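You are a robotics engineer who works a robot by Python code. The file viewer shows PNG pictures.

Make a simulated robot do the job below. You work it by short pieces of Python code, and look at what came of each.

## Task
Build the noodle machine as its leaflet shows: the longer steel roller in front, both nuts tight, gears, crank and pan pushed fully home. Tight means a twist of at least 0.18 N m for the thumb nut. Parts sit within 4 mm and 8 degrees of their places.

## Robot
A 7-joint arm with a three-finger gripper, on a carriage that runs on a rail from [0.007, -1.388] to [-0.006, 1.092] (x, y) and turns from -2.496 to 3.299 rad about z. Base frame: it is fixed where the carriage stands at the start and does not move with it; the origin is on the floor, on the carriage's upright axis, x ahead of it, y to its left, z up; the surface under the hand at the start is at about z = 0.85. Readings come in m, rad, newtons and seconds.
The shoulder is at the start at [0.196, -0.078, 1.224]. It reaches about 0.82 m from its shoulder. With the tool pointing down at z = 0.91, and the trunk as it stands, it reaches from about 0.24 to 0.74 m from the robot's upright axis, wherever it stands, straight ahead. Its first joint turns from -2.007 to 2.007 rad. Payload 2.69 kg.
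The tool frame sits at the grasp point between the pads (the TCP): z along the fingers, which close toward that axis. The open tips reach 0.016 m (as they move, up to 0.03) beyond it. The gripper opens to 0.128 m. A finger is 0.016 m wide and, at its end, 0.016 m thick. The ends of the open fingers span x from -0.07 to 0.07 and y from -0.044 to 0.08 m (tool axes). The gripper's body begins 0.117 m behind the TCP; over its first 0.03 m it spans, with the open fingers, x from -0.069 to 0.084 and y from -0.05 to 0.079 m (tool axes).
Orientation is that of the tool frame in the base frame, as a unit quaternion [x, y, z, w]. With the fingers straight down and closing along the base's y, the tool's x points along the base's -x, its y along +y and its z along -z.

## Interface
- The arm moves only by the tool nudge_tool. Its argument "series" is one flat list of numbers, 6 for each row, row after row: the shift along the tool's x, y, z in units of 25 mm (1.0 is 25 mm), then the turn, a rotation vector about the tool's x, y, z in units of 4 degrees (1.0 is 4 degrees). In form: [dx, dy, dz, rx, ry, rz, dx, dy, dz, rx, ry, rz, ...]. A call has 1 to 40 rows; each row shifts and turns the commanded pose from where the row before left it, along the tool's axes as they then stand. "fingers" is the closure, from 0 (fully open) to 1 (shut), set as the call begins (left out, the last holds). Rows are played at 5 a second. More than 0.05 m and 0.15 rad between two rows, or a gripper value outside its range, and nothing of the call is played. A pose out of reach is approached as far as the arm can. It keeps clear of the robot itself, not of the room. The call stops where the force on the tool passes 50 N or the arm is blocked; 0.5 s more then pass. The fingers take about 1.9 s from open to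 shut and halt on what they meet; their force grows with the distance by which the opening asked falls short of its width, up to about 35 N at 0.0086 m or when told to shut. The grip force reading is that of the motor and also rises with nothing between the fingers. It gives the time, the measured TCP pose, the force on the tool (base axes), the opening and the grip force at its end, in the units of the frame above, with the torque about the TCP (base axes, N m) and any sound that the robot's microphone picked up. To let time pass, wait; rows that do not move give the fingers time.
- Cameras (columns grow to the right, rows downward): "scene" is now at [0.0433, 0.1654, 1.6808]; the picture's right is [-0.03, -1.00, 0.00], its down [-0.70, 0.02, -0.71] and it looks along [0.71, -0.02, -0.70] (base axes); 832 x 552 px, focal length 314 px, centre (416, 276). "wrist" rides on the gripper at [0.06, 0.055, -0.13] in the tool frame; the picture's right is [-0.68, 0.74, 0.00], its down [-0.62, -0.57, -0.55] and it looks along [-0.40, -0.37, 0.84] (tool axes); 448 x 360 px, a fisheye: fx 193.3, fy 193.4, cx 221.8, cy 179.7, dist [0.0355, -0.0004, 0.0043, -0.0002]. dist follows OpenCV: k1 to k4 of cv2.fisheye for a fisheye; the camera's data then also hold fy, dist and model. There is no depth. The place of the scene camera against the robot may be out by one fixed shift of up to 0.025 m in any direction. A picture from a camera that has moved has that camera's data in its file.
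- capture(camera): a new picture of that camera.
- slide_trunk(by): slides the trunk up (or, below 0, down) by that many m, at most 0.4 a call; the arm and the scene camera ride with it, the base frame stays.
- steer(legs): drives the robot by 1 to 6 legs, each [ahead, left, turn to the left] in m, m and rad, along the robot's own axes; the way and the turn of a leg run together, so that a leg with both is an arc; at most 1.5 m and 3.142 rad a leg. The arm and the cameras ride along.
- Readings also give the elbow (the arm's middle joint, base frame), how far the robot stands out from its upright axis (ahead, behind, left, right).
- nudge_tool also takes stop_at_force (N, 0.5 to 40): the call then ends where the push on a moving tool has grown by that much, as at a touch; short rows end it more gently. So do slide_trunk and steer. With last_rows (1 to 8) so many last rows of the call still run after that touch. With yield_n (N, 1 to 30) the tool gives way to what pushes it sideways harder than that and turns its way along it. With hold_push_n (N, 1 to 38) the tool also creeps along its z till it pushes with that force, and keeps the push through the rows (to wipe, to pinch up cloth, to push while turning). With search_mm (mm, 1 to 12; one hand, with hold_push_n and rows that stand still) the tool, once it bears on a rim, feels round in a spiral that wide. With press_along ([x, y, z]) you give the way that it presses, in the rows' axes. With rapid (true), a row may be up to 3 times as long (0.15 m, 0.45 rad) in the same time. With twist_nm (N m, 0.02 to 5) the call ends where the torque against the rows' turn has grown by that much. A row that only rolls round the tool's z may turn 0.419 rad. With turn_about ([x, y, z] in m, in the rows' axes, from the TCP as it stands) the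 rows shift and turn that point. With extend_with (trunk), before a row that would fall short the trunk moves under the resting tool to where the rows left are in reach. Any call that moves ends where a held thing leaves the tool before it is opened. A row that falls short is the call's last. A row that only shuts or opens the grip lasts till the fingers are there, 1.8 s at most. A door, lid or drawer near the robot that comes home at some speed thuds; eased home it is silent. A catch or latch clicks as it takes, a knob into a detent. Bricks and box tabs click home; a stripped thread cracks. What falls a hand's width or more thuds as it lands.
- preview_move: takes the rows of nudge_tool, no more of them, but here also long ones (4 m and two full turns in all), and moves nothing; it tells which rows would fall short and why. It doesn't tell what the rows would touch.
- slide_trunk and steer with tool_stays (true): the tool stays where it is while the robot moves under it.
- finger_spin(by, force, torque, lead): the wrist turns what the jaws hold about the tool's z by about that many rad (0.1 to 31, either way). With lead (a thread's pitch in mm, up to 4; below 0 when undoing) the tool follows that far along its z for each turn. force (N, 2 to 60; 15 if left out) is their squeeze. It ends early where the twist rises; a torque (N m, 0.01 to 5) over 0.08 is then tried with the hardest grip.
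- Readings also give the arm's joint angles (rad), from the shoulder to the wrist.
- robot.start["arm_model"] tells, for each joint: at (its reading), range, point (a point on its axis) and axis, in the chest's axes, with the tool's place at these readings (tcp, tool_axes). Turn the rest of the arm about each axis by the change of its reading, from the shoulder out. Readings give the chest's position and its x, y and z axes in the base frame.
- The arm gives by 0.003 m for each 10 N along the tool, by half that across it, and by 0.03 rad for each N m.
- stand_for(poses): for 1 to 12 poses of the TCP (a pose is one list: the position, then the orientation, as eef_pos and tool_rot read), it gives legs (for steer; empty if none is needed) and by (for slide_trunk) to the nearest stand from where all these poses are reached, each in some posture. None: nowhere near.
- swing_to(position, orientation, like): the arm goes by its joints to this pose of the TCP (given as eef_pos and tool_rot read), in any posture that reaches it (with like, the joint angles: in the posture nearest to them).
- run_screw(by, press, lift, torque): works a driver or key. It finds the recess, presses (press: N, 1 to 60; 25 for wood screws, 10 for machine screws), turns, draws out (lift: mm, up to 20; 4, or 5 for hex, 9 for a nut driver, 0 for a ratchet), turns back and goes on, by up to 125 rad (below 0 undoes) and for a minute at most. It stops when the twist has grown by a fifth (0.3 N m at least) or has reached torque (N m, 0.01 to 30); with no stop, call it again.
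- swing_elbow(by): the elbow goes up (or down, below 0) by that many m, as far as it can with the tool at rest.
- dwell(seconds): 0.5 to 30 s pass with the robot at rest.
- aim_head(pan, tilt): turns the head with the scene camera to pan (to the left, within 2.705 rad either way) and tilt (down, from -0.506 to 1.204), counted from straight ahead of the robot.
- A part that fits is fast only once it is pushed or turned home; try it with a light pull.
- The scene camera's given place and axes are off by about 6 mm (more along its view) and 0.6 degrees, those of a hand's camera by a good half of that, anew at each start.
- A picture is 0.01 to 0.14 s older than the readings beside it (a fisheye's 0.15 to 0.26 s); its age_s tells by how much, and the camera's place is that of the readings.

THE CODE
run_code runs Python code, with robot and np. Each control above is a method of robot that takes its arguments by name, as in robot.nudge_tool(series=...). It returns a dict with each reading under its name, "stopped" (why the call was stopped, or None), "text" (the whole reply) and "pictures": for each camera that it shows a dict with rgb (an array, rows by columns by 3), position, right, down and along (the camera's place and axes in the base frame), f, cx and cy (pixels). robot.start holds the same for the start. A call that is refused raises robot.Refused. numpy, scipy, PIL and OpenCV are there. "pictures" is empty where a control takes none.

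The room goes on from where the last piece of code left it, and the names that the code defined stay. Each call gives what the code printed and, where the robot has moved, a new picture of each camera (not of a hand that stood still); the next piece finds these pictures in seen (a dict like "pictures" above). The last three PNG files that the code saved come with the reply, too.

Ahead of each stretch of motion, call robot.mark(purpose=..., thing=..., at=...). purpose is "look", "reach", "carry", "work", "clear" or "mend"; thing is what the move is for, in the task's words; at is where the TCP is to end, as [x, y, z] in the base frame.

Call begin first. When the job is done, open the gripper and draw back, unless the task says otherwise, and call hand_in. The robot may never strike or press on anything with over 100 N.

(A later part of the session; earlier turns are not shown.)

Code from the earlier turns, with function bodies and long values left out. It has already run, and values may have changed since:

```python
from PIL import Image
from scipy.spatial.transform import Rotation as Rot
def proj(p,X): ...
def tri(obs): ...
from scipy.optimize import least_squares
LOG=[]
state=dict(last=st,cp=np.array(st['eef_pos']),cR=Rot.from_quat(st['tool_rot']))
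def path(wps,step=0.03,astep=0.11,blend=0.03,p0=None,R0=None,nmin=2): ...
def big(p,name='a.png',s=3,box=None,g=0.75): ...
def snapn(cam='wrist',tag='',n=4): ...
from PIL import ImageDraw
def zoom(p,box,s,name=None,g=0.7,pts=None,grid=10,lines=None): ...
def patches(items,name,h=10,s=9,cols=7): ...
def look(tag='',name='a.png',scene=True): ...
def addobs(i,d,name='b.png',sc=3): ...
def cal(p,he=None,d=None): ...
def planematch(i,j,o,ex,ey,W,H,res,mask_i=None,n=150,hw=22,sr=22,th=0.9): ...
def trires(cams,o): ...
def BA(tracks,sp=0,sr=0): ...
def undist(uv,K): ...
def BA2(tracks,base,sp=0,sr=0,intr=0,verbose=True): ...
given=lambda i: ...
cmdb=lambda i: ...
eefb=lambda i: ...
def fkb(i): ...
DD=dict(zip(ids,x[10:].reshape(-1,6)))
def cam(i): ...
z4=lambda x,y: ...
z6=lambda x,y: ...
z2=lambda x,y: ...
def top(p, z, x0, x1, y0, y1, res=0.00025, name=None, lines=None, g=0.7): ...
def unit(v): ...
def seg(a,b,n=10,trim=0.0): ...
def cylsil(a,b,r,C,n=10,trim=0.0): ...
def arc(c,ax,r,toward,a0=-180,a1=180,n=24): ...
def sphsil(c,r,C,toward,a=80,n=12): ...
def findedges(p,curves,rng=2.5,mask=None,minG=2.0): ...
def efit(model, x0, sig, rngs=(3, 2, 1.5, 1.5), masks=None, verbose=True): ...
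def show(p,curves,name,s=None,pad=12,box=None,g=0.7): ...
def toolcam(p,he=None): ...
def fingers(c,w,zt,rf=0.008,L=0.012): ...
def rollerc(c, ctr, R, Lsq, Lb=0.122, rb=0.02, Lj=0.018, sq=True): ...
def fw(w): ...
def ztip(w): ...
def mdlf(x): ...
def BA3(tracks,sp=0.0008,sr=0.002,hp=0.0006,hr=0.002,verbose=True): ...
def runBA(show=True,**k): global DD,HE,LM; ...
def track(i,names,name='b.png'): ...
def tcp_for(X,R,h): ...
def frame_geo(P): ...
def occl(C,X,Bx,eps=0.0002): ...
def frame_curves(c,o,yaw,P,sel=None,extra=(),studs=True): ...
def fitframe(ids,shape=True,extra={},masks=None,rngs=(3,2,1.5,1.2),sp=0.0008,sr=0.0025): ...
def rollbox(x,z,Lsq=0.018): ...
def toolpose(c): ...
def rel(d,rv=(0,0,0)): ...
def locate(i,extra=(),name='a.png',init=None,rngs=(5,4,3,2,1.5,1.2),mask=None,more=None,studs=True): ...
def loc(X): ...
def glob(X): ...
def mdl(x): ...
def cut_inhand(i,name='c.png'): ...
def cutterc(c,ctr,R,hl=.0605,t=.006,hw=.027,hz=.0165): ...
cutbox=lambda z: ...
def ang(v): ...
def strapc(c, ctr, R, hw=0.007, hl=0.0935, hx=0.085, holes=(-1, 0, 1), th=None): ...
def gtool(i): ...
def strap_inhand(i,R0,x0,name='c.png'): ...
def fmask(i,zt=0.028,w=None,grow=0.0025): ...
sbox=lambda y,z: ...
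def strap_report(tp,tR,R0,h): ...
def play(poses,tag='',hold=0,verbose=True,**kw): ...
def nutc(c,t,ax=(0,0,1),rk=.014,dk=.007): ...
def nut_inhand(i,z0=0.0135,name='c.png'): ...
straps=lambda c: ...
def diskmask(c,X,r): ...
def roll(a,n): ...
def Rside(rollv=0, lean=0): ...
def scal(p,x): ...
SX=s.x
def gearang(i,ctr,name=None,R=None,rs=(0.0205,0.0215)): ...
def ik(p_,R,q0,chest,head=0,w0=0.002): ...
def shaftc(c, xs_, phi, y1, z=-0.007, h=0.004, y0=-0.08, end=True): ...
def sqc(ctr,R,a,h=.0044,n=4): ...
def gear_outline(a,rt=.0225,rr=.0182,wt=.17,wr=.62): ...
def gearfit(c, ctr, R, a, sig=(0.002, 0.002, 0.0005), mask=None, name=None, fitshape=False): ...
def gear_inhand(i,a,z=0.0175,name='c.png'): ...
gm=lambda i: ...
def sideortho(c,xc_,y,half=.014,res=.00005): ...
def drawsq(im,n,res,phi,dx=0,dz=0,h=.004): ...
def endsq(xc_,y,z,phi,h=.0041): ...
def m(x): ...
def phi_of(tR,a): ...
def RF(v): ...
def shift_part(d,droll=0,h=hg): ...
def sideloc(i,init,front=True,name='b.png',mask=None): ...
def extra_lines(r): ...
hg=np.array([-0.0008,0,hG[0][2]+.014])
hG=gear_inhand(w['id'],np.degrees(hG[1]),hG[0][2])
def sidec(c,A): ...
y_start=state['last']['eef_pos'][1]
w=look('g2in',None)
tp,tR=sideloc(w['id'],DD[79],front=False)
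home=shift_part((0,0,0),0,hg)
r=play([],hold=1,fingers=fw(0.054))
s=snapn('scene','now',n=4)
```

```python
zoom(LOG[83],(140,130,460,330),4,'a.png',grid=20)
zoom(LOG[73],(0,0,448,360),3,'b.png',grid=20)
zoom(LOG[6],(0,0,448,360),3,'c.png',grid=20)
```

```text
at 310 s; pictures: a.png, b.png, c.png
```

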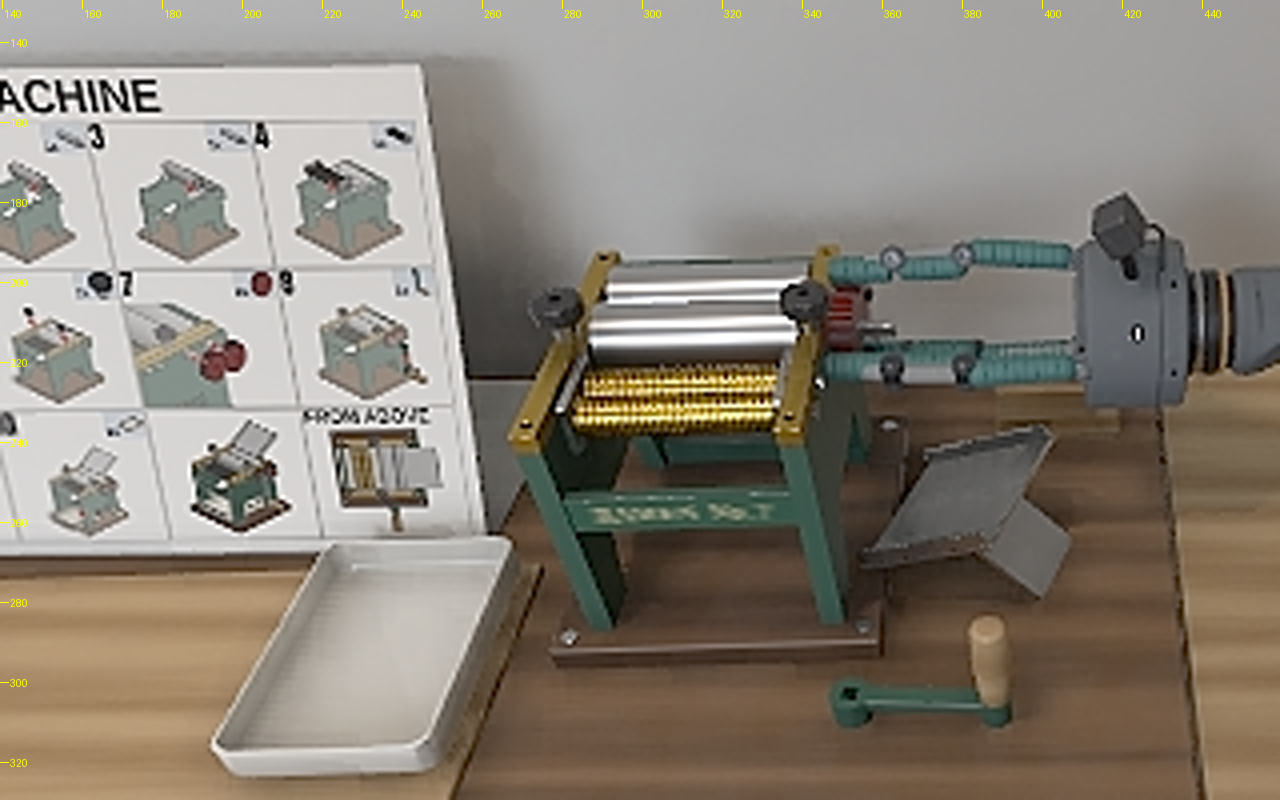

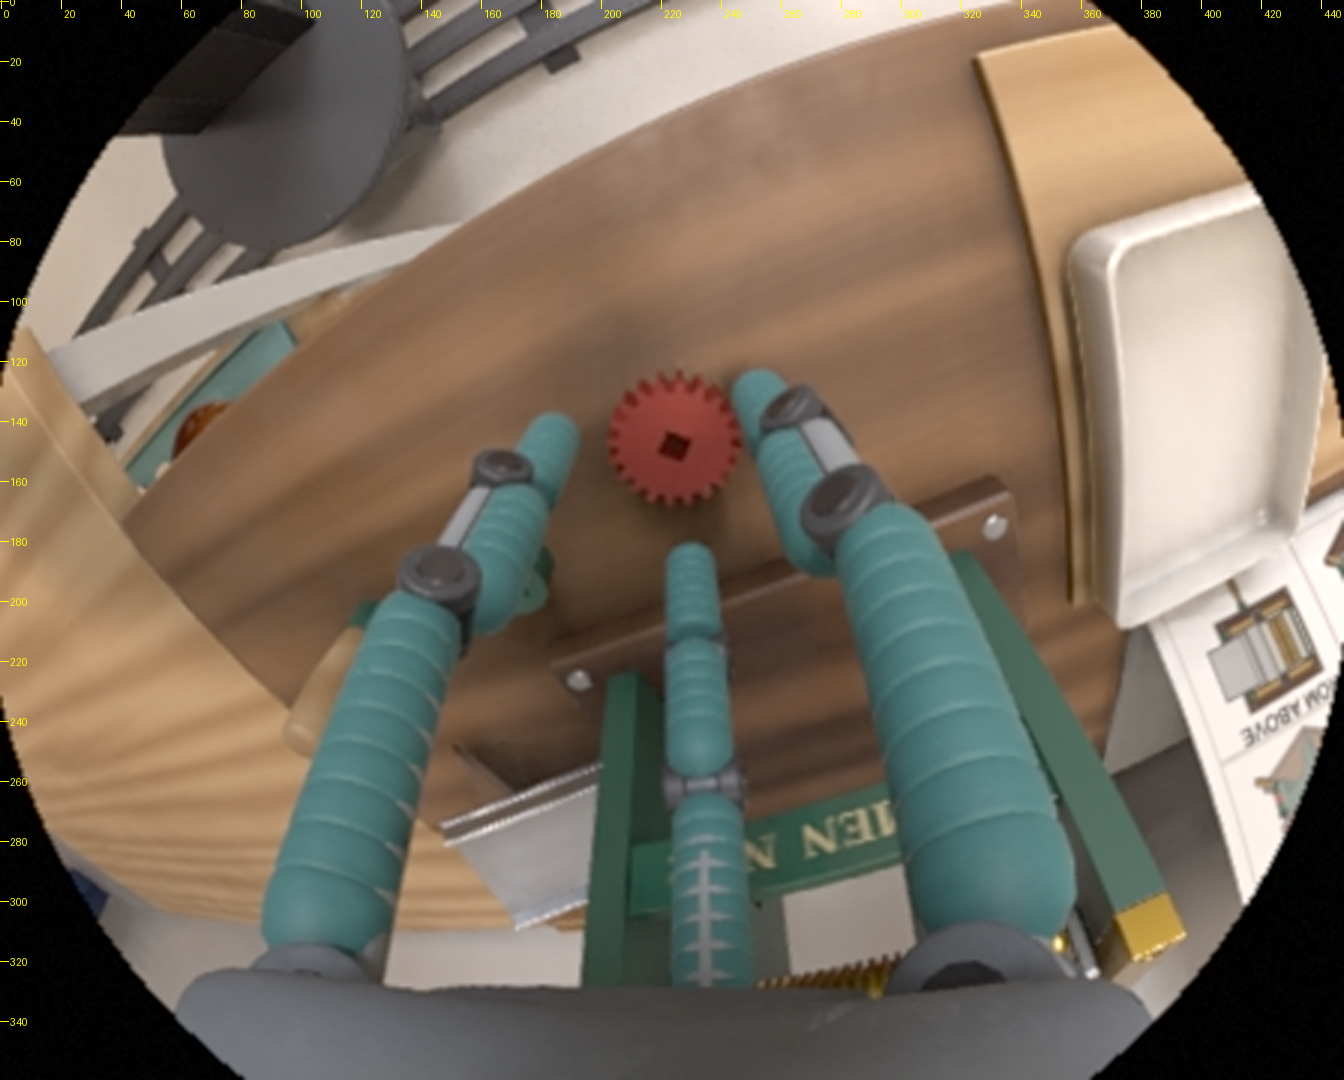

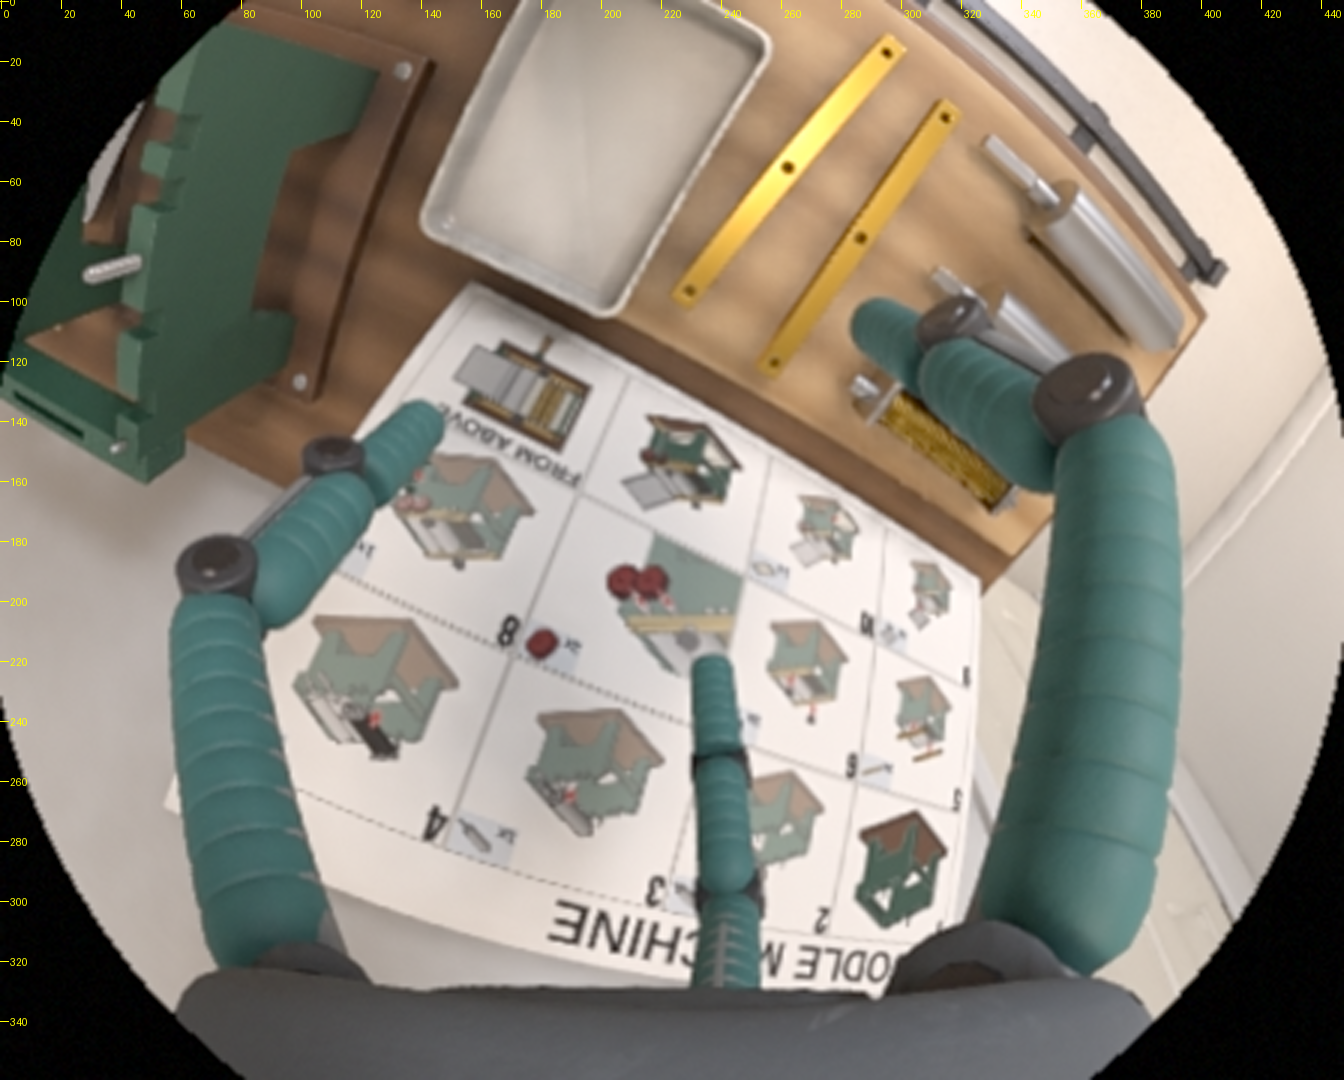

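```python
def montage(ids,X,rad,name,size=420,cols=3,curves=None):
    ims=[]
    for i in ids:
        c=cam(i) if LOG[i]['cam']=='wrist' else scal(LOG[i],SX)
        u=proj(c,X);d=np.linalg.norm(np.asarray(X)-c['position']);r=int(np.ceil(c['f']*rad/d))+2
        H,W=np.asarray(c['rgb']).shape[:2]
        if not(0<u[0]<W and 0<u[1]<H): continue
        box=(max(0,int(u[0]-r)),max(0,int(u[1]-r)),min(W,int(u[0]+r)),min(H,int(u[1]+r)))
        im=zoom(c,box,size/(2*r),None,grid=20 if r>30 else 10,lines=None if curves is None else [proj(c,k) for k in curves(c)]);ImageDraw.Draw(im).text((60,30),'pic %d'%i,fill='red');ims.append(im)
    rows=-(-len(ims)//cols);M=Image.new('RGB',(size*cols,size*rows))
    for k,im in enumerate(ims): M.paste(im,((k%cols)*size,(k//cols)*size))
    M.save(name)
montage([1,2,4,13,19,25,40,44,51,53,57,61],[0.527,-0.24,0.875],0.07,'a.png',size=400,cols=4)
montage([46,49,50,55,59,60,63,75,76,58,83,0],[0.527,-0.24,0.875],0.07,'b.png',size=400,cols=4)
```

```text
at 310 s; pictures: a.png, b.png
```

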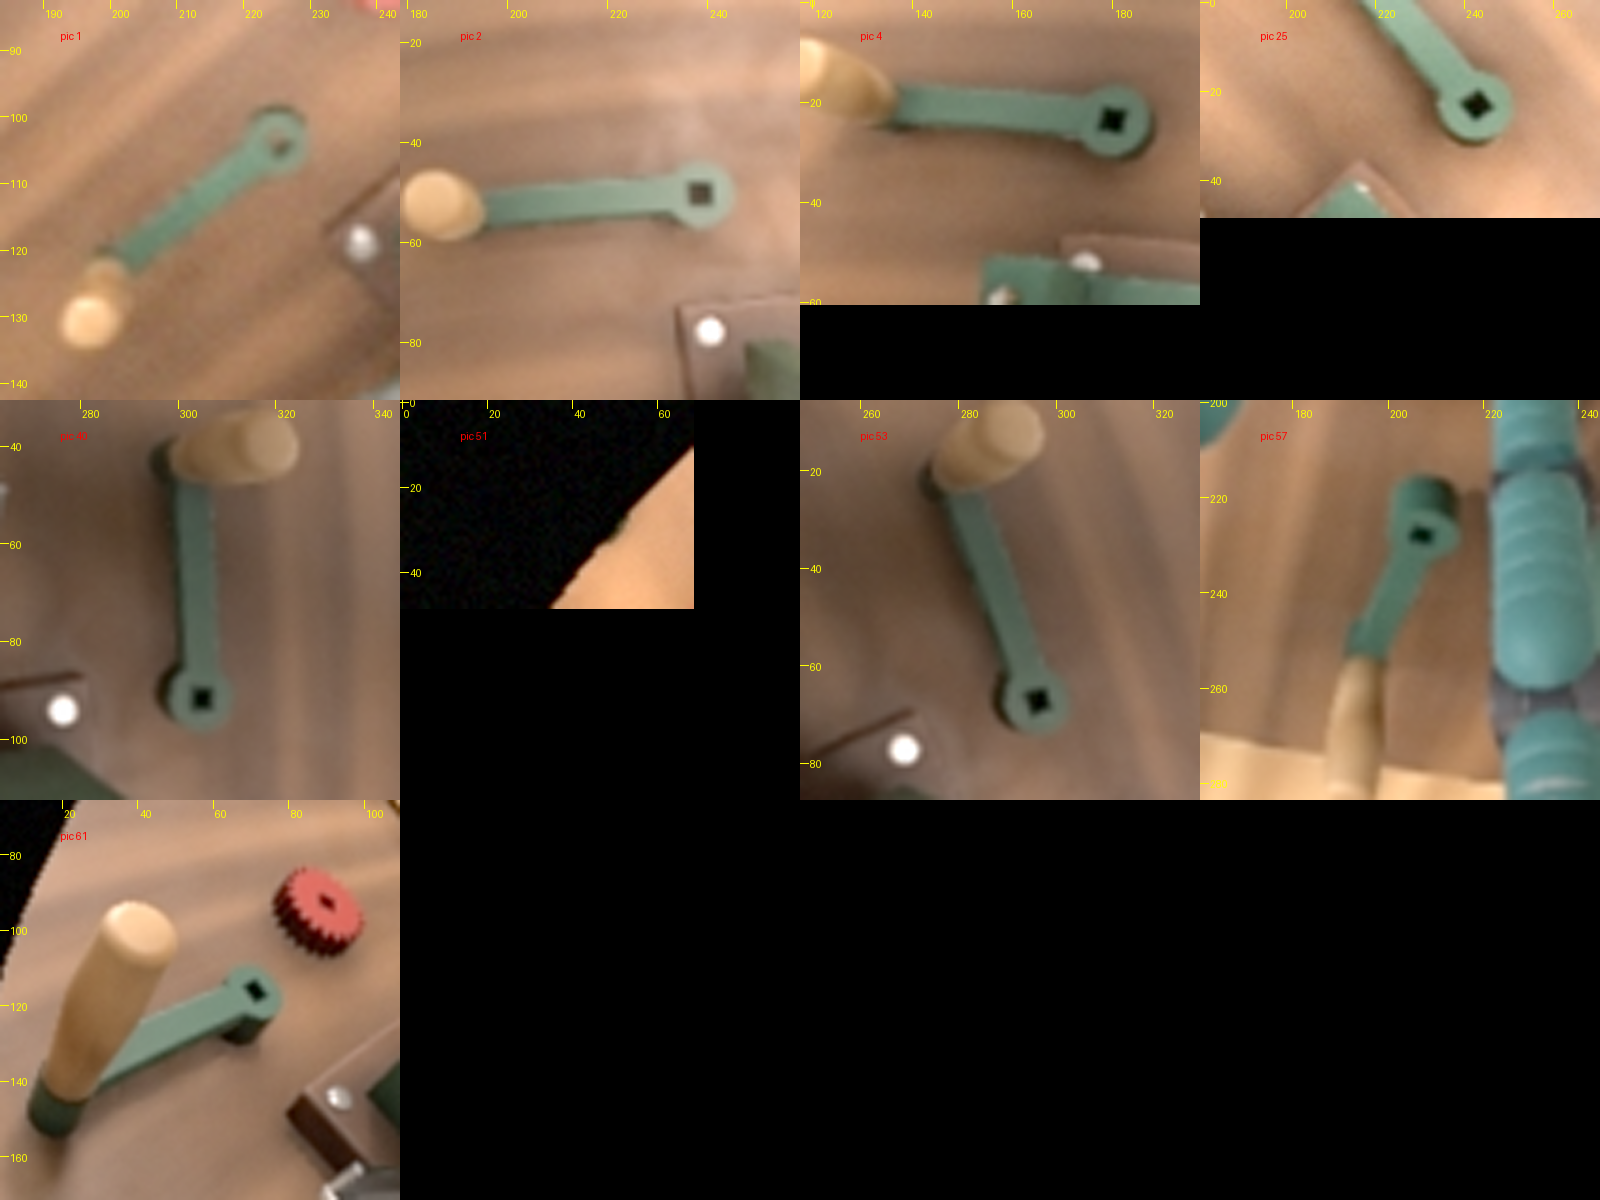

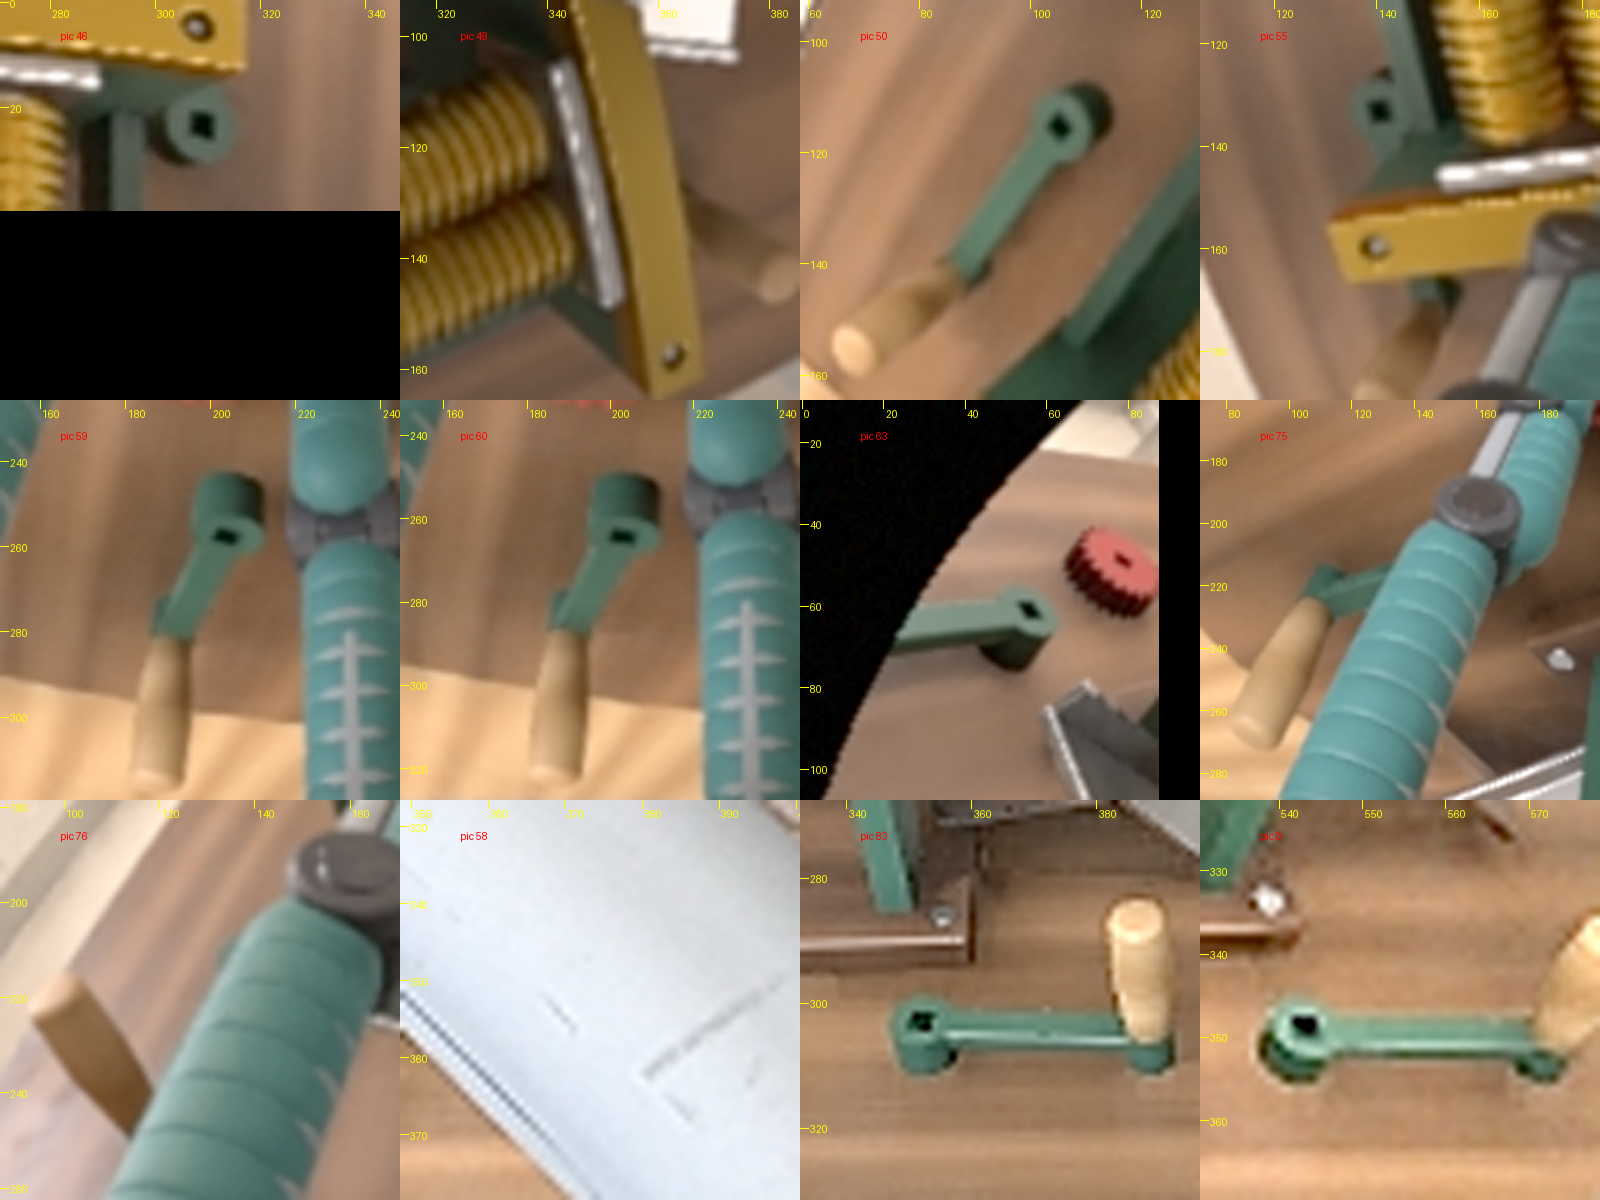

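```python
def crankc(c,X,R,Rh=.012,hw=.006,L=.08,hh=.018,sq=True,a0=45,bottom=False):
    # X: hub top centre; R: local x along the arm, local z toward the handle
    T=lambda P:np.asarray(X)+R.apply(P)
    o=[T(arc([0,0,0],[0,0,1],Rh,[-1,0,0],-180+a0,180-a0,22)),T(seg([.016,hw,0],[L-.016,hw,0],14)),T(seg([.016,-hw,0],[L-.016,-hw,0],14))]
    if sq:o+=sqc(X,R,0)
    return o
ids=[2,4,25,40,53,50,57]
def m(x):
    R=Rot.from_euler('z',x[3]);return [(cam(i),crankc(cam(i),x[:3],R,x[4],x[5])) for i in ids]
KX=efit(m,[.5273,-.2054,.8665,np.radians(-91),.012,.006],[.002,.002,.002,.03,.001,.001],rngs=(2.5,2,1.5,1.2));print(np.degrees(KX[3]))
X,e=tri([(cam(1),196,130.5),(cam(40),319,40),(cam(53),291,13),(cam(50),68,156)]);print(X,e,np.linalg.norm(X[:2]-KX[:2]))
montage([2,4,25,40,53,50,57,61,63,59,83],[0.527,-0.225,0.87],0.05,'a.png',size=400,cols=4,curves=lambda c:crankc(c,KX[:3],Rot.from_euler('z',KX[3]),KX[4],KX[5])+[arc([KX[0],KX[1],.8495],[0,0,1],KX[4],[1,0,0])])
```

```text
fit [0.52706, -0.20495, 0.86846, -1.65119, 0.01186, 0.00635] sd [8e-05, 9e-05, 0.0002, 0.0024, 8e-05, 7e-05] med px 0.22 n 442
-94.60603634314597
[ 0.5204 -0.2885  0.9274] [array([0.8, 0.3]), array([ 0.8, -0.2]), array([ 0.3, -1.3]), array([ 0.6, -0.4])] 0.08380869841083045
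at 310 s; pictures: a.png
```

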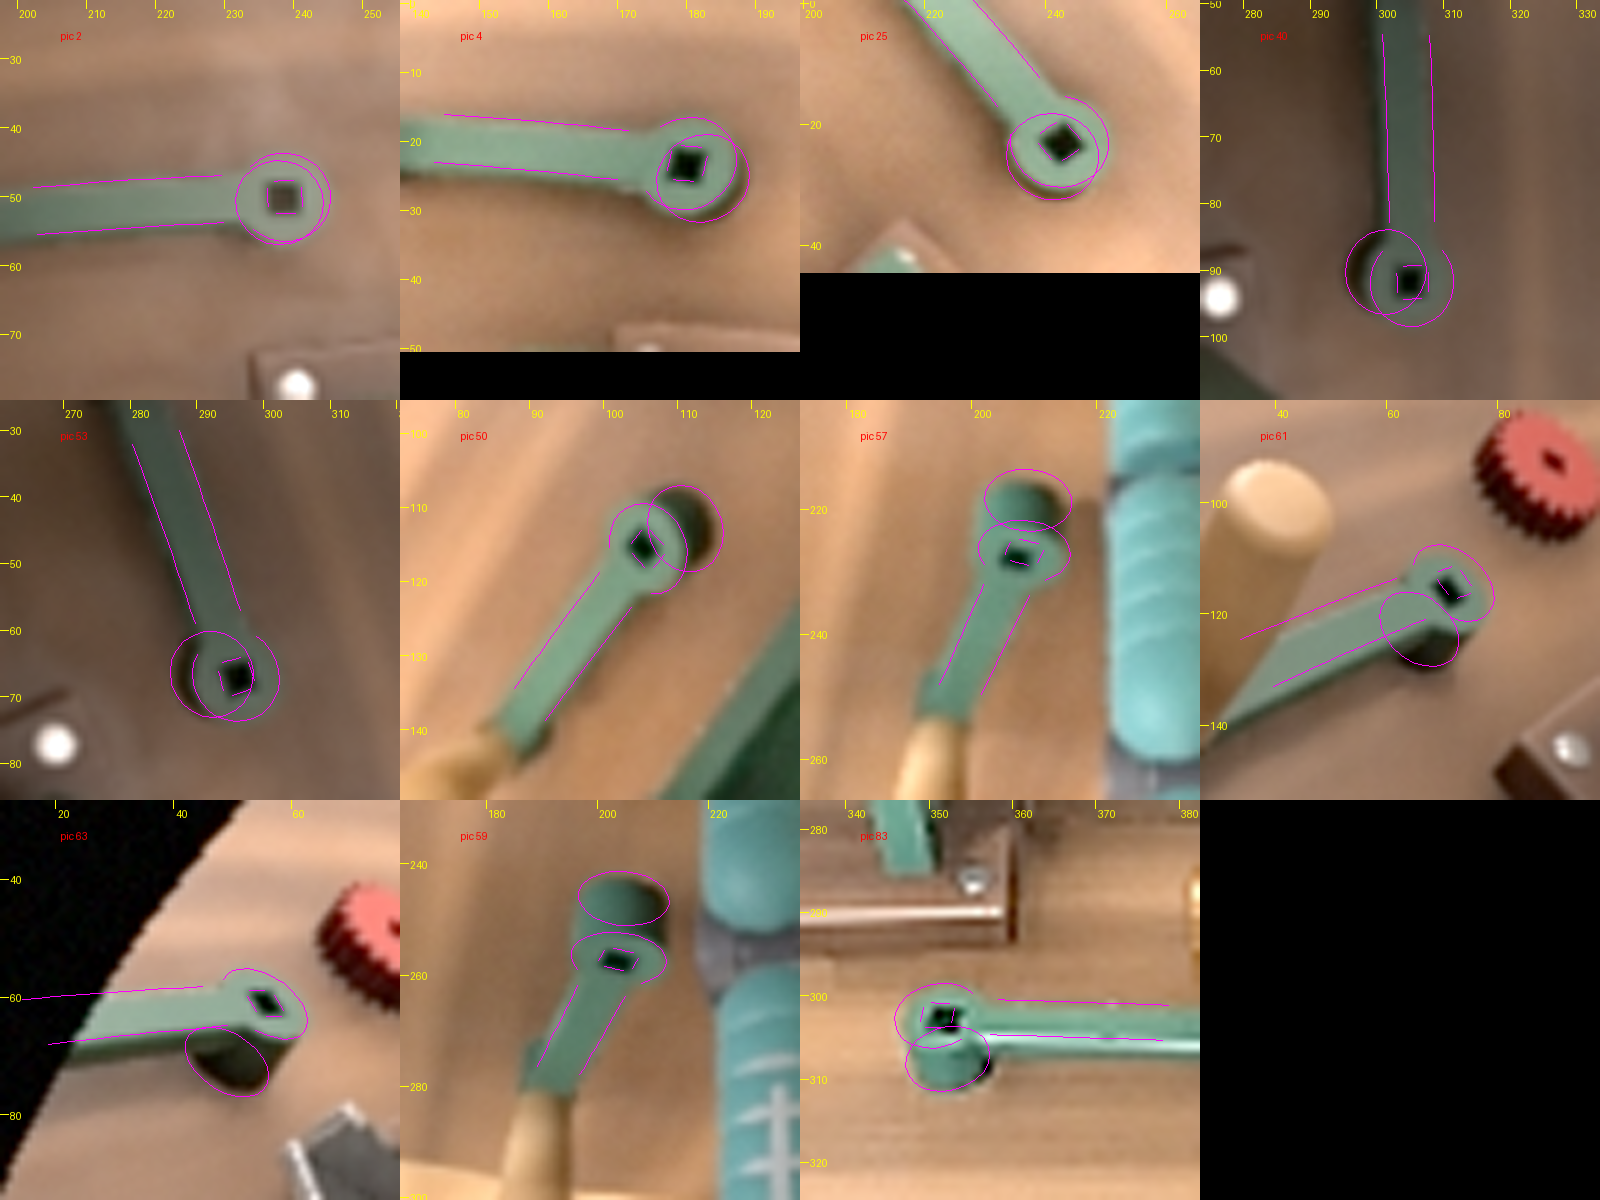

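```python
Xc=[0.665,-0.268,0.895]
montage([2,40,53,27],Xc,0.095,'a.png',size=700,cols=2)
montage([61,63,65,67],Xc,0.095,'b.png',size=700,cols=2)
montage([76,78,83,73],Xc,0.095,'c.png',size=700,cols=2)
```

```text
at 310 s; pictures: a.png, b.png, c.png
```

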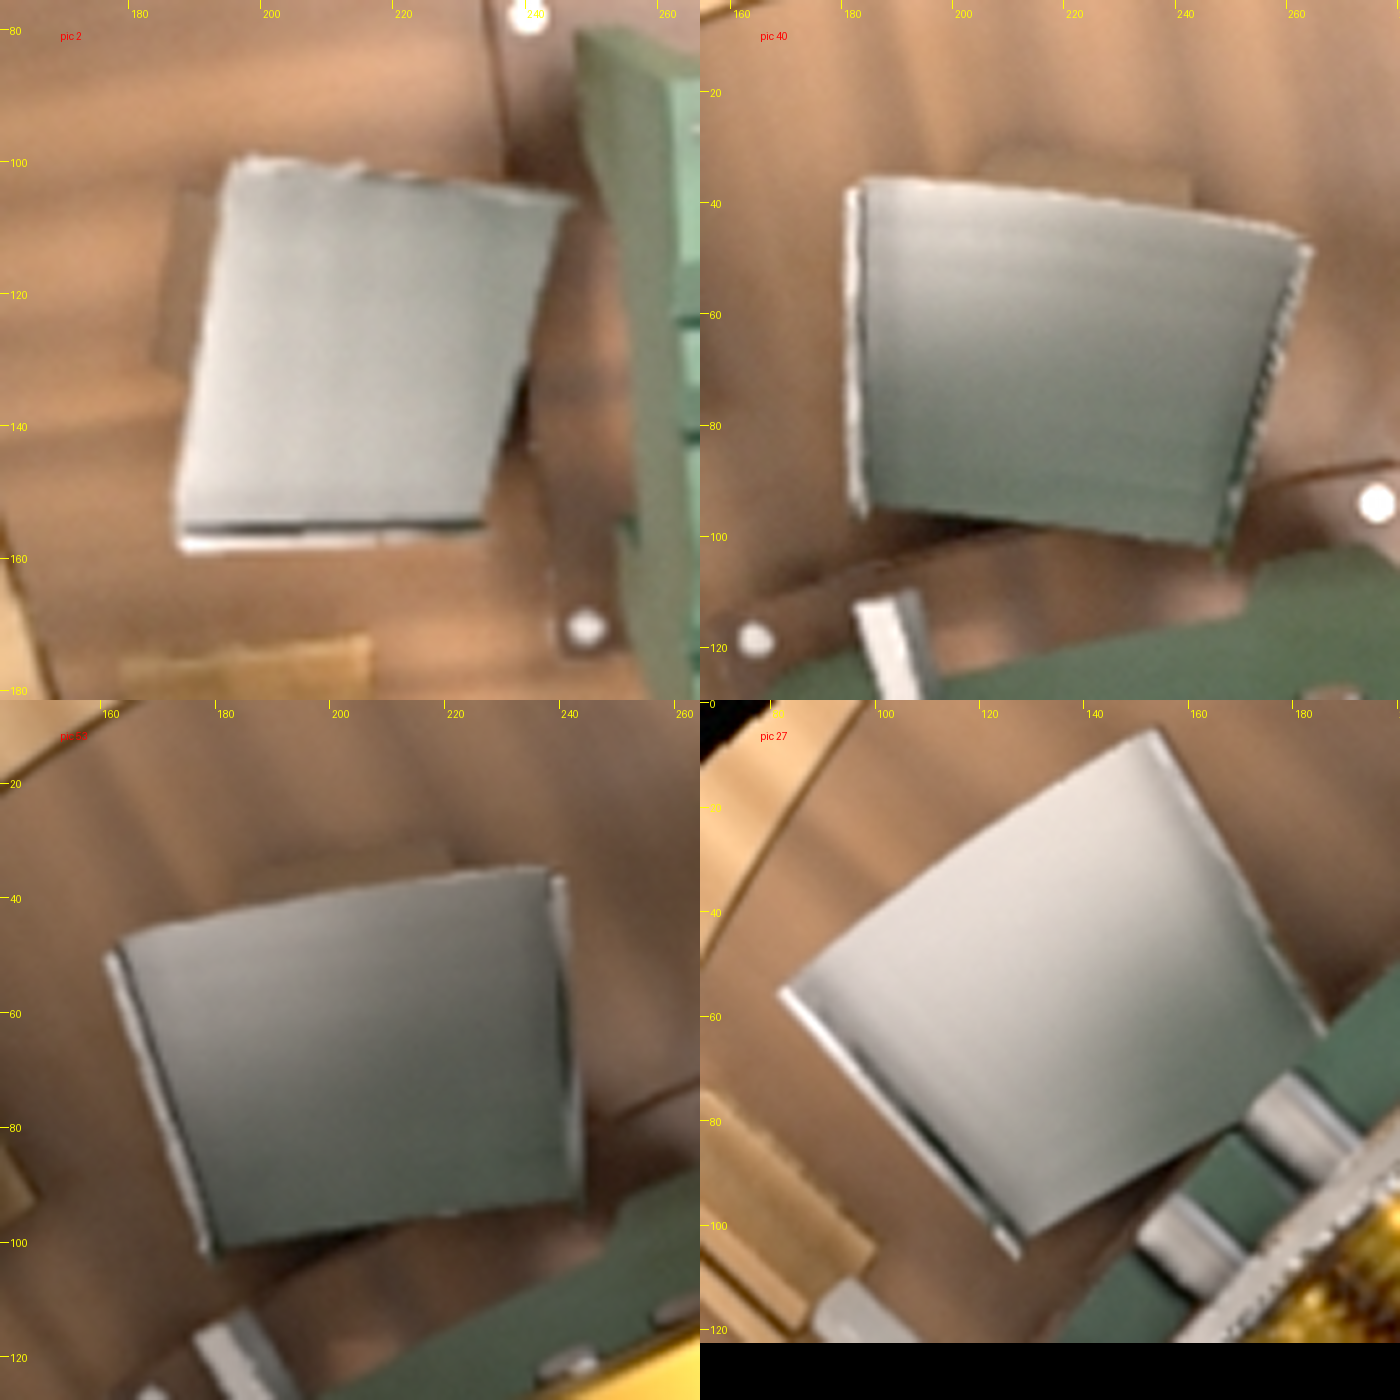

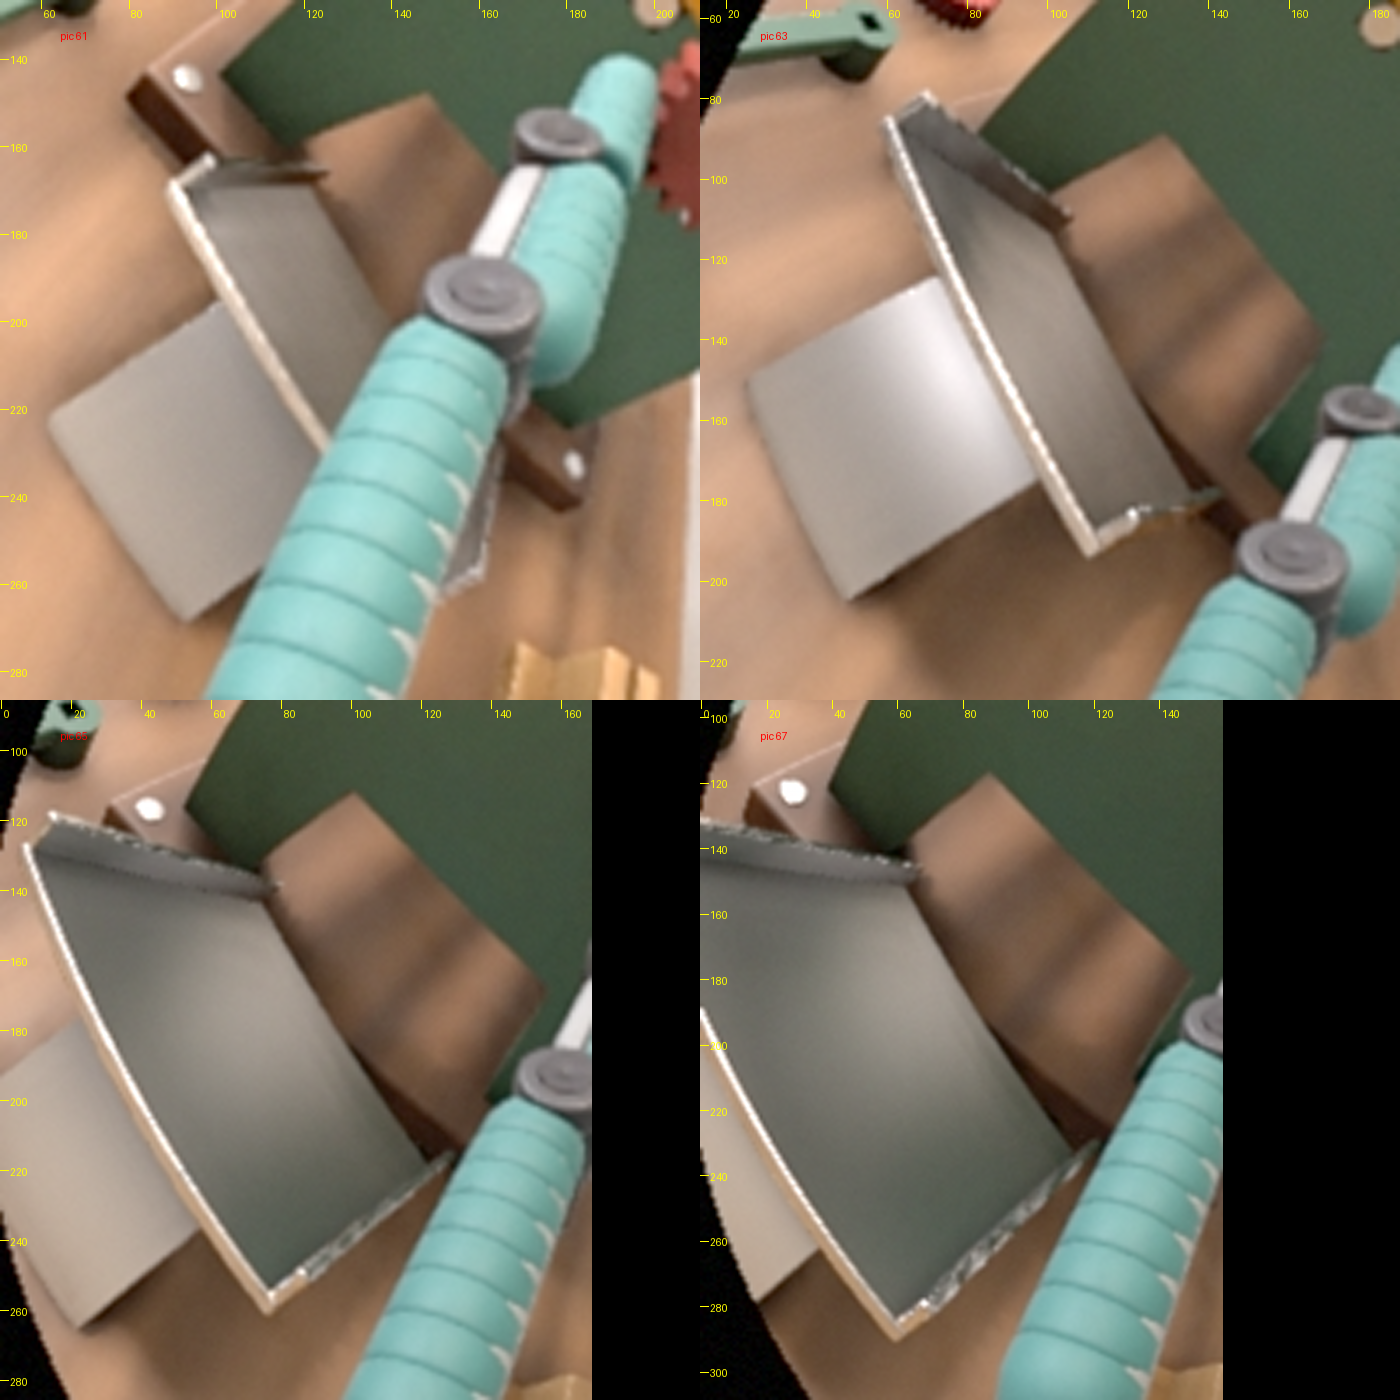

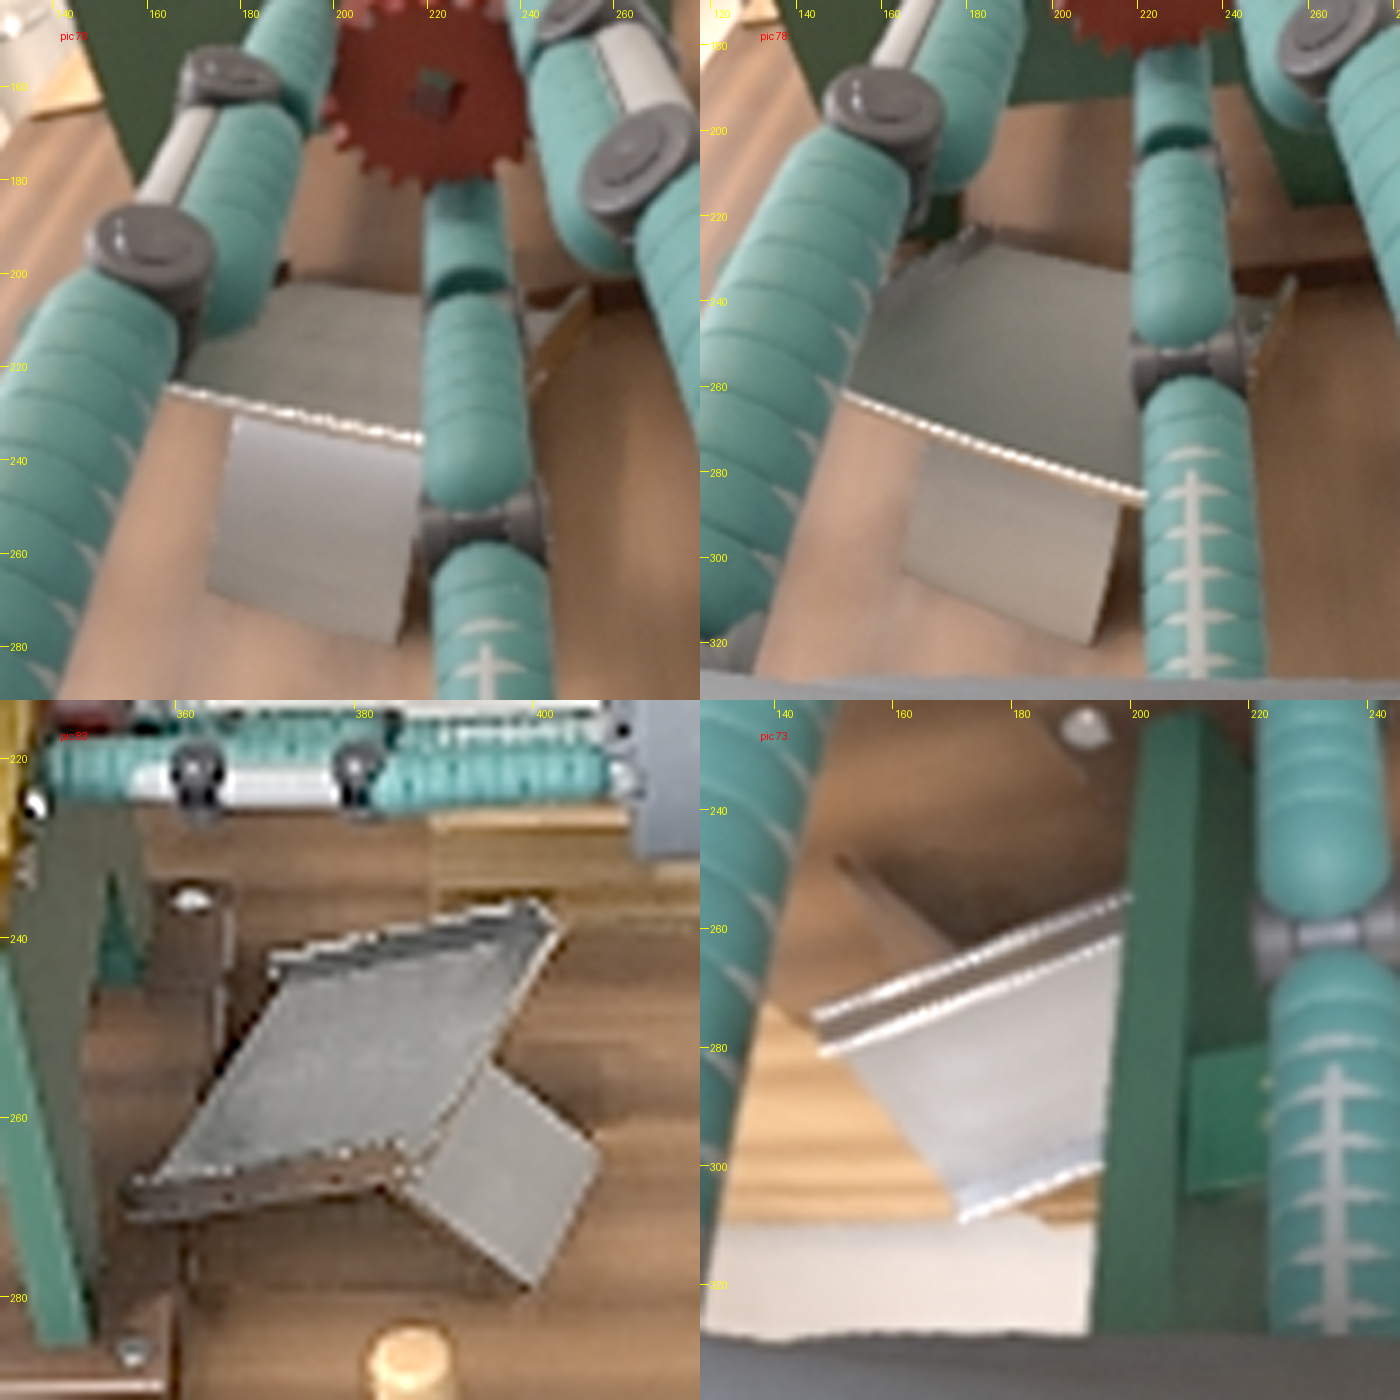

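```python
def cpts(s):
    Lc,Wc,hr,tb,ur,al,Lt,Wt=s
    e=np.array([ur-Lt*np.cos(al),0,-tb-Lt*np.sin(al)])
    return dict(At=[0,-Wc,hr],Bt=[Lc,-Wc,hr],Ct=[0,Wc,hr],Dt=[Lc,Wc,hr],Ab=[0,-Wc,-tb],Bb=[Lc,-Wc,-tb],Cb=[0,Wc,-tb],Db=[Lc,Wc,-tb],A0=[0,-Wc,0],B0=[Lc,-Wc,0],C0=[0,Wc,0],D0=[Lc,Wc,0],
        tf=e+[0,Wt,0],tb=e-[0,Wt,0],rf=[ur,Wt,-tb],rb=[ur,-Wt,-tb])
OBS=[(63,'Ct',69.5,78.5),(63,'C0',60,85),(63,'Dt',105,108),(63,'D0',101.5,113.5),(63,'At',121,183),(63,'A0',111.5,190),(63,'Ab',110,193),(63,'Bt',143,177),(63,'tf',25,150),(63,'tb',50,205),
(65,'Ct',14.5,118.5),(65,'C0',7,127),(65,'Dt',79.5,138),(65,'D0',74,143),(65,'At',85.5,248.7),(65,'A0',77,255.3),(65,'Ab',76,260),(65,'Bt',129,215),(65,'tb',21.5,265),
(67,'At',68,279),(67,'A0',59.5,285.5),(67,'Bt',121,230),(67,'Dt',66.5,146),
(76,'tf',172.5,267.5),(76,'tb',213,279.5),(76,'Bt',254,203),(78,'tf',164.5,302.5),(78,'tb',209,321),(78,'Bt',256.5,234.5),
(40,'At',181.7,37.5),(40,'Bt',183,96),(40,'Ct',263.5,47.5),(53,'At',161.5,50),(53,'Ct',239.5,36.5),(53,'Bt',178.5,102.5),(27,'At',82,55),(27,'Bt',127,106),(27,'Ct',153.5,5.5),(2,'At',187.5,157.5),(2,'Dt',247,106)]
lineobs=[(63,'tf','rf',72,124),(63,'tb','rb',97.5,175),(76,'tf','rf',178.5,231),(65,'tb','rb',55,237),(65,'tf','rf',22,177),(78,'tb','rb',215.5,288)]
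def cR_(x): return Rot.from_euler('ZYX',x)
def f(x):
    R=cR_(x[3:6]);P=cpts(x[6:]);W=lambda k:x[:3]+R.apply(P[k]);r=[]
    for i,k,u,v in OBS: r+=list(proj(cam(i),W(k))-[u,v])
    for i,a,b,u,v in lineobs:
        U=proj(cam(i),seg(W(a),W(b),400));j=np.argmin(np.linalg.norm(U-[u,v],axis=1));j=min(j,398);t=unit(U[j+1]-U[j]);d=np.array([u,v])-U[j];r.append(t[0]*d[1]-t[1]*d[0])
    return np.array(r)
s=least_squares(f,[.65,-.305,.915,np.radians(69.5),np.radians(26),0,.1,.053,.01,.003,.025,np.radians(60),.06,.03],x_scale=[.001]*3+[.01]*3+[.001]*5+[.01,.001,.001],loss='soft_l1');CX=s.x
print(np.round(CX[:3],4),np.degrees(CX[3:6]),np.round(CX[6:],4),np.degrees(CX[11]));print(np.round(np.sqrt(np.diag(np.linalg.inv(s.jac.T@s.jac))),4));print(np.round(s.fun,1))
CE=[('At','Bt'),('Ct','Dt'),('A0','C0'),('B0','D0'),('At','Ab'),('Ct','Cb'),('Bt','Bb'),('Dt','Db'),('Ab','Bb'),('Cb','Db'),('tf','tb'),('tf','rf'),('tb','rb'),('rf','rb')]
def cwire(X,R,s,E=CE,n=12,trim=0):
    P=cpts(s);return [np.asarray(X)+R.apply(seg(P[a],P[b],n,trim)) for a,b in E]
montage([63,65,76,73,83,40],Xc,0.095,'a.png',size=550,cols=3,curves=lambda c:cwire(CX[:3],cR_(CX[3:6]),CX[6:]))
for k,v in cpts(CX[6:]).items(): print(k,CX[:3]+cR_(CX[3:6]).apply(v))
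```

```text
[ 0.649  -0.3053  0.9168] [69.5007 25.9445 -0.4148] [0.0986 0.0534 0.0094 0.0028 0.0391 1.1302 0.071  0.03  ] 64.75661869530867
[0.0003 0.0004 0.0007 0.0052 0.0073 0.007  0.0011 0.0003 0.0005 0.0012 0.0025 0.0369 0.0018 0.0004]
[-0.3  0.7  0.9  0.4  1.   1.4 -1.2 -0.3  0.1  0.2  0.5 -0.6 -0.6 -1.8  0.9  0.3 -0.1  0.1  0.3 -0.4 -0.3 -0.2 -0.   0.  -0.5 -0.1 -0.7 -0.   0.1  0.6  0.1
  0.9 -1.3 -1.8 -0.1  0.4  0.1  0.   0.1  0.5  0.3  0.4  0.1  0.1  0.1 -0.8  0.  -0.2  0.   0.1 -0.4 -0.   0.2  0.6 -0.1  0.  -0.6  0.2  0.7 -0.  -0.4  0.5
  0.5  1.  -0.1 -0.4  0.3  0.2  0.9  1.  -0.2  0.2 -0.4 -0.6 -1.3  0.2  1.2  0.1  1.6  0.2 -0.2  0.3 -0.4 -0.1  1.  -0.4]
At [ 0.7005 -0.3199  0.9256]
Bt [ 0.7316 -0.2369  0.8825]
Ct [ 0.6003 -0.2828  0.9249]
Dt [ 0.6313 -0.1998  0.8818]
Ab [ 0.6987 -0.325   0.9146]
Bb [ 0.7298 -0.2419  0.8715]
Cb [ 0.5985 -0.2878  0.914 ]
Db [ 0.6295 -0.2048  0.8708]
A0 [ 0.6992 -0.3238  0.9171]
B0 [ 0.7302 -0.2408  0.874 ]
C0 [ 0.5989 -0.2867  0.9164]
D0 [ 0.6299 -0.2037  0.8733]
tf [ 0.6138 -0.315   0.8525]
tb [ 0.6702 -0.3359  0.8529]
rf [ 0.6328 -0.2631  0.897 ]
rb [ 0.6891 -0.2839  0.8974]
at 310 s; pictures: a.png
```

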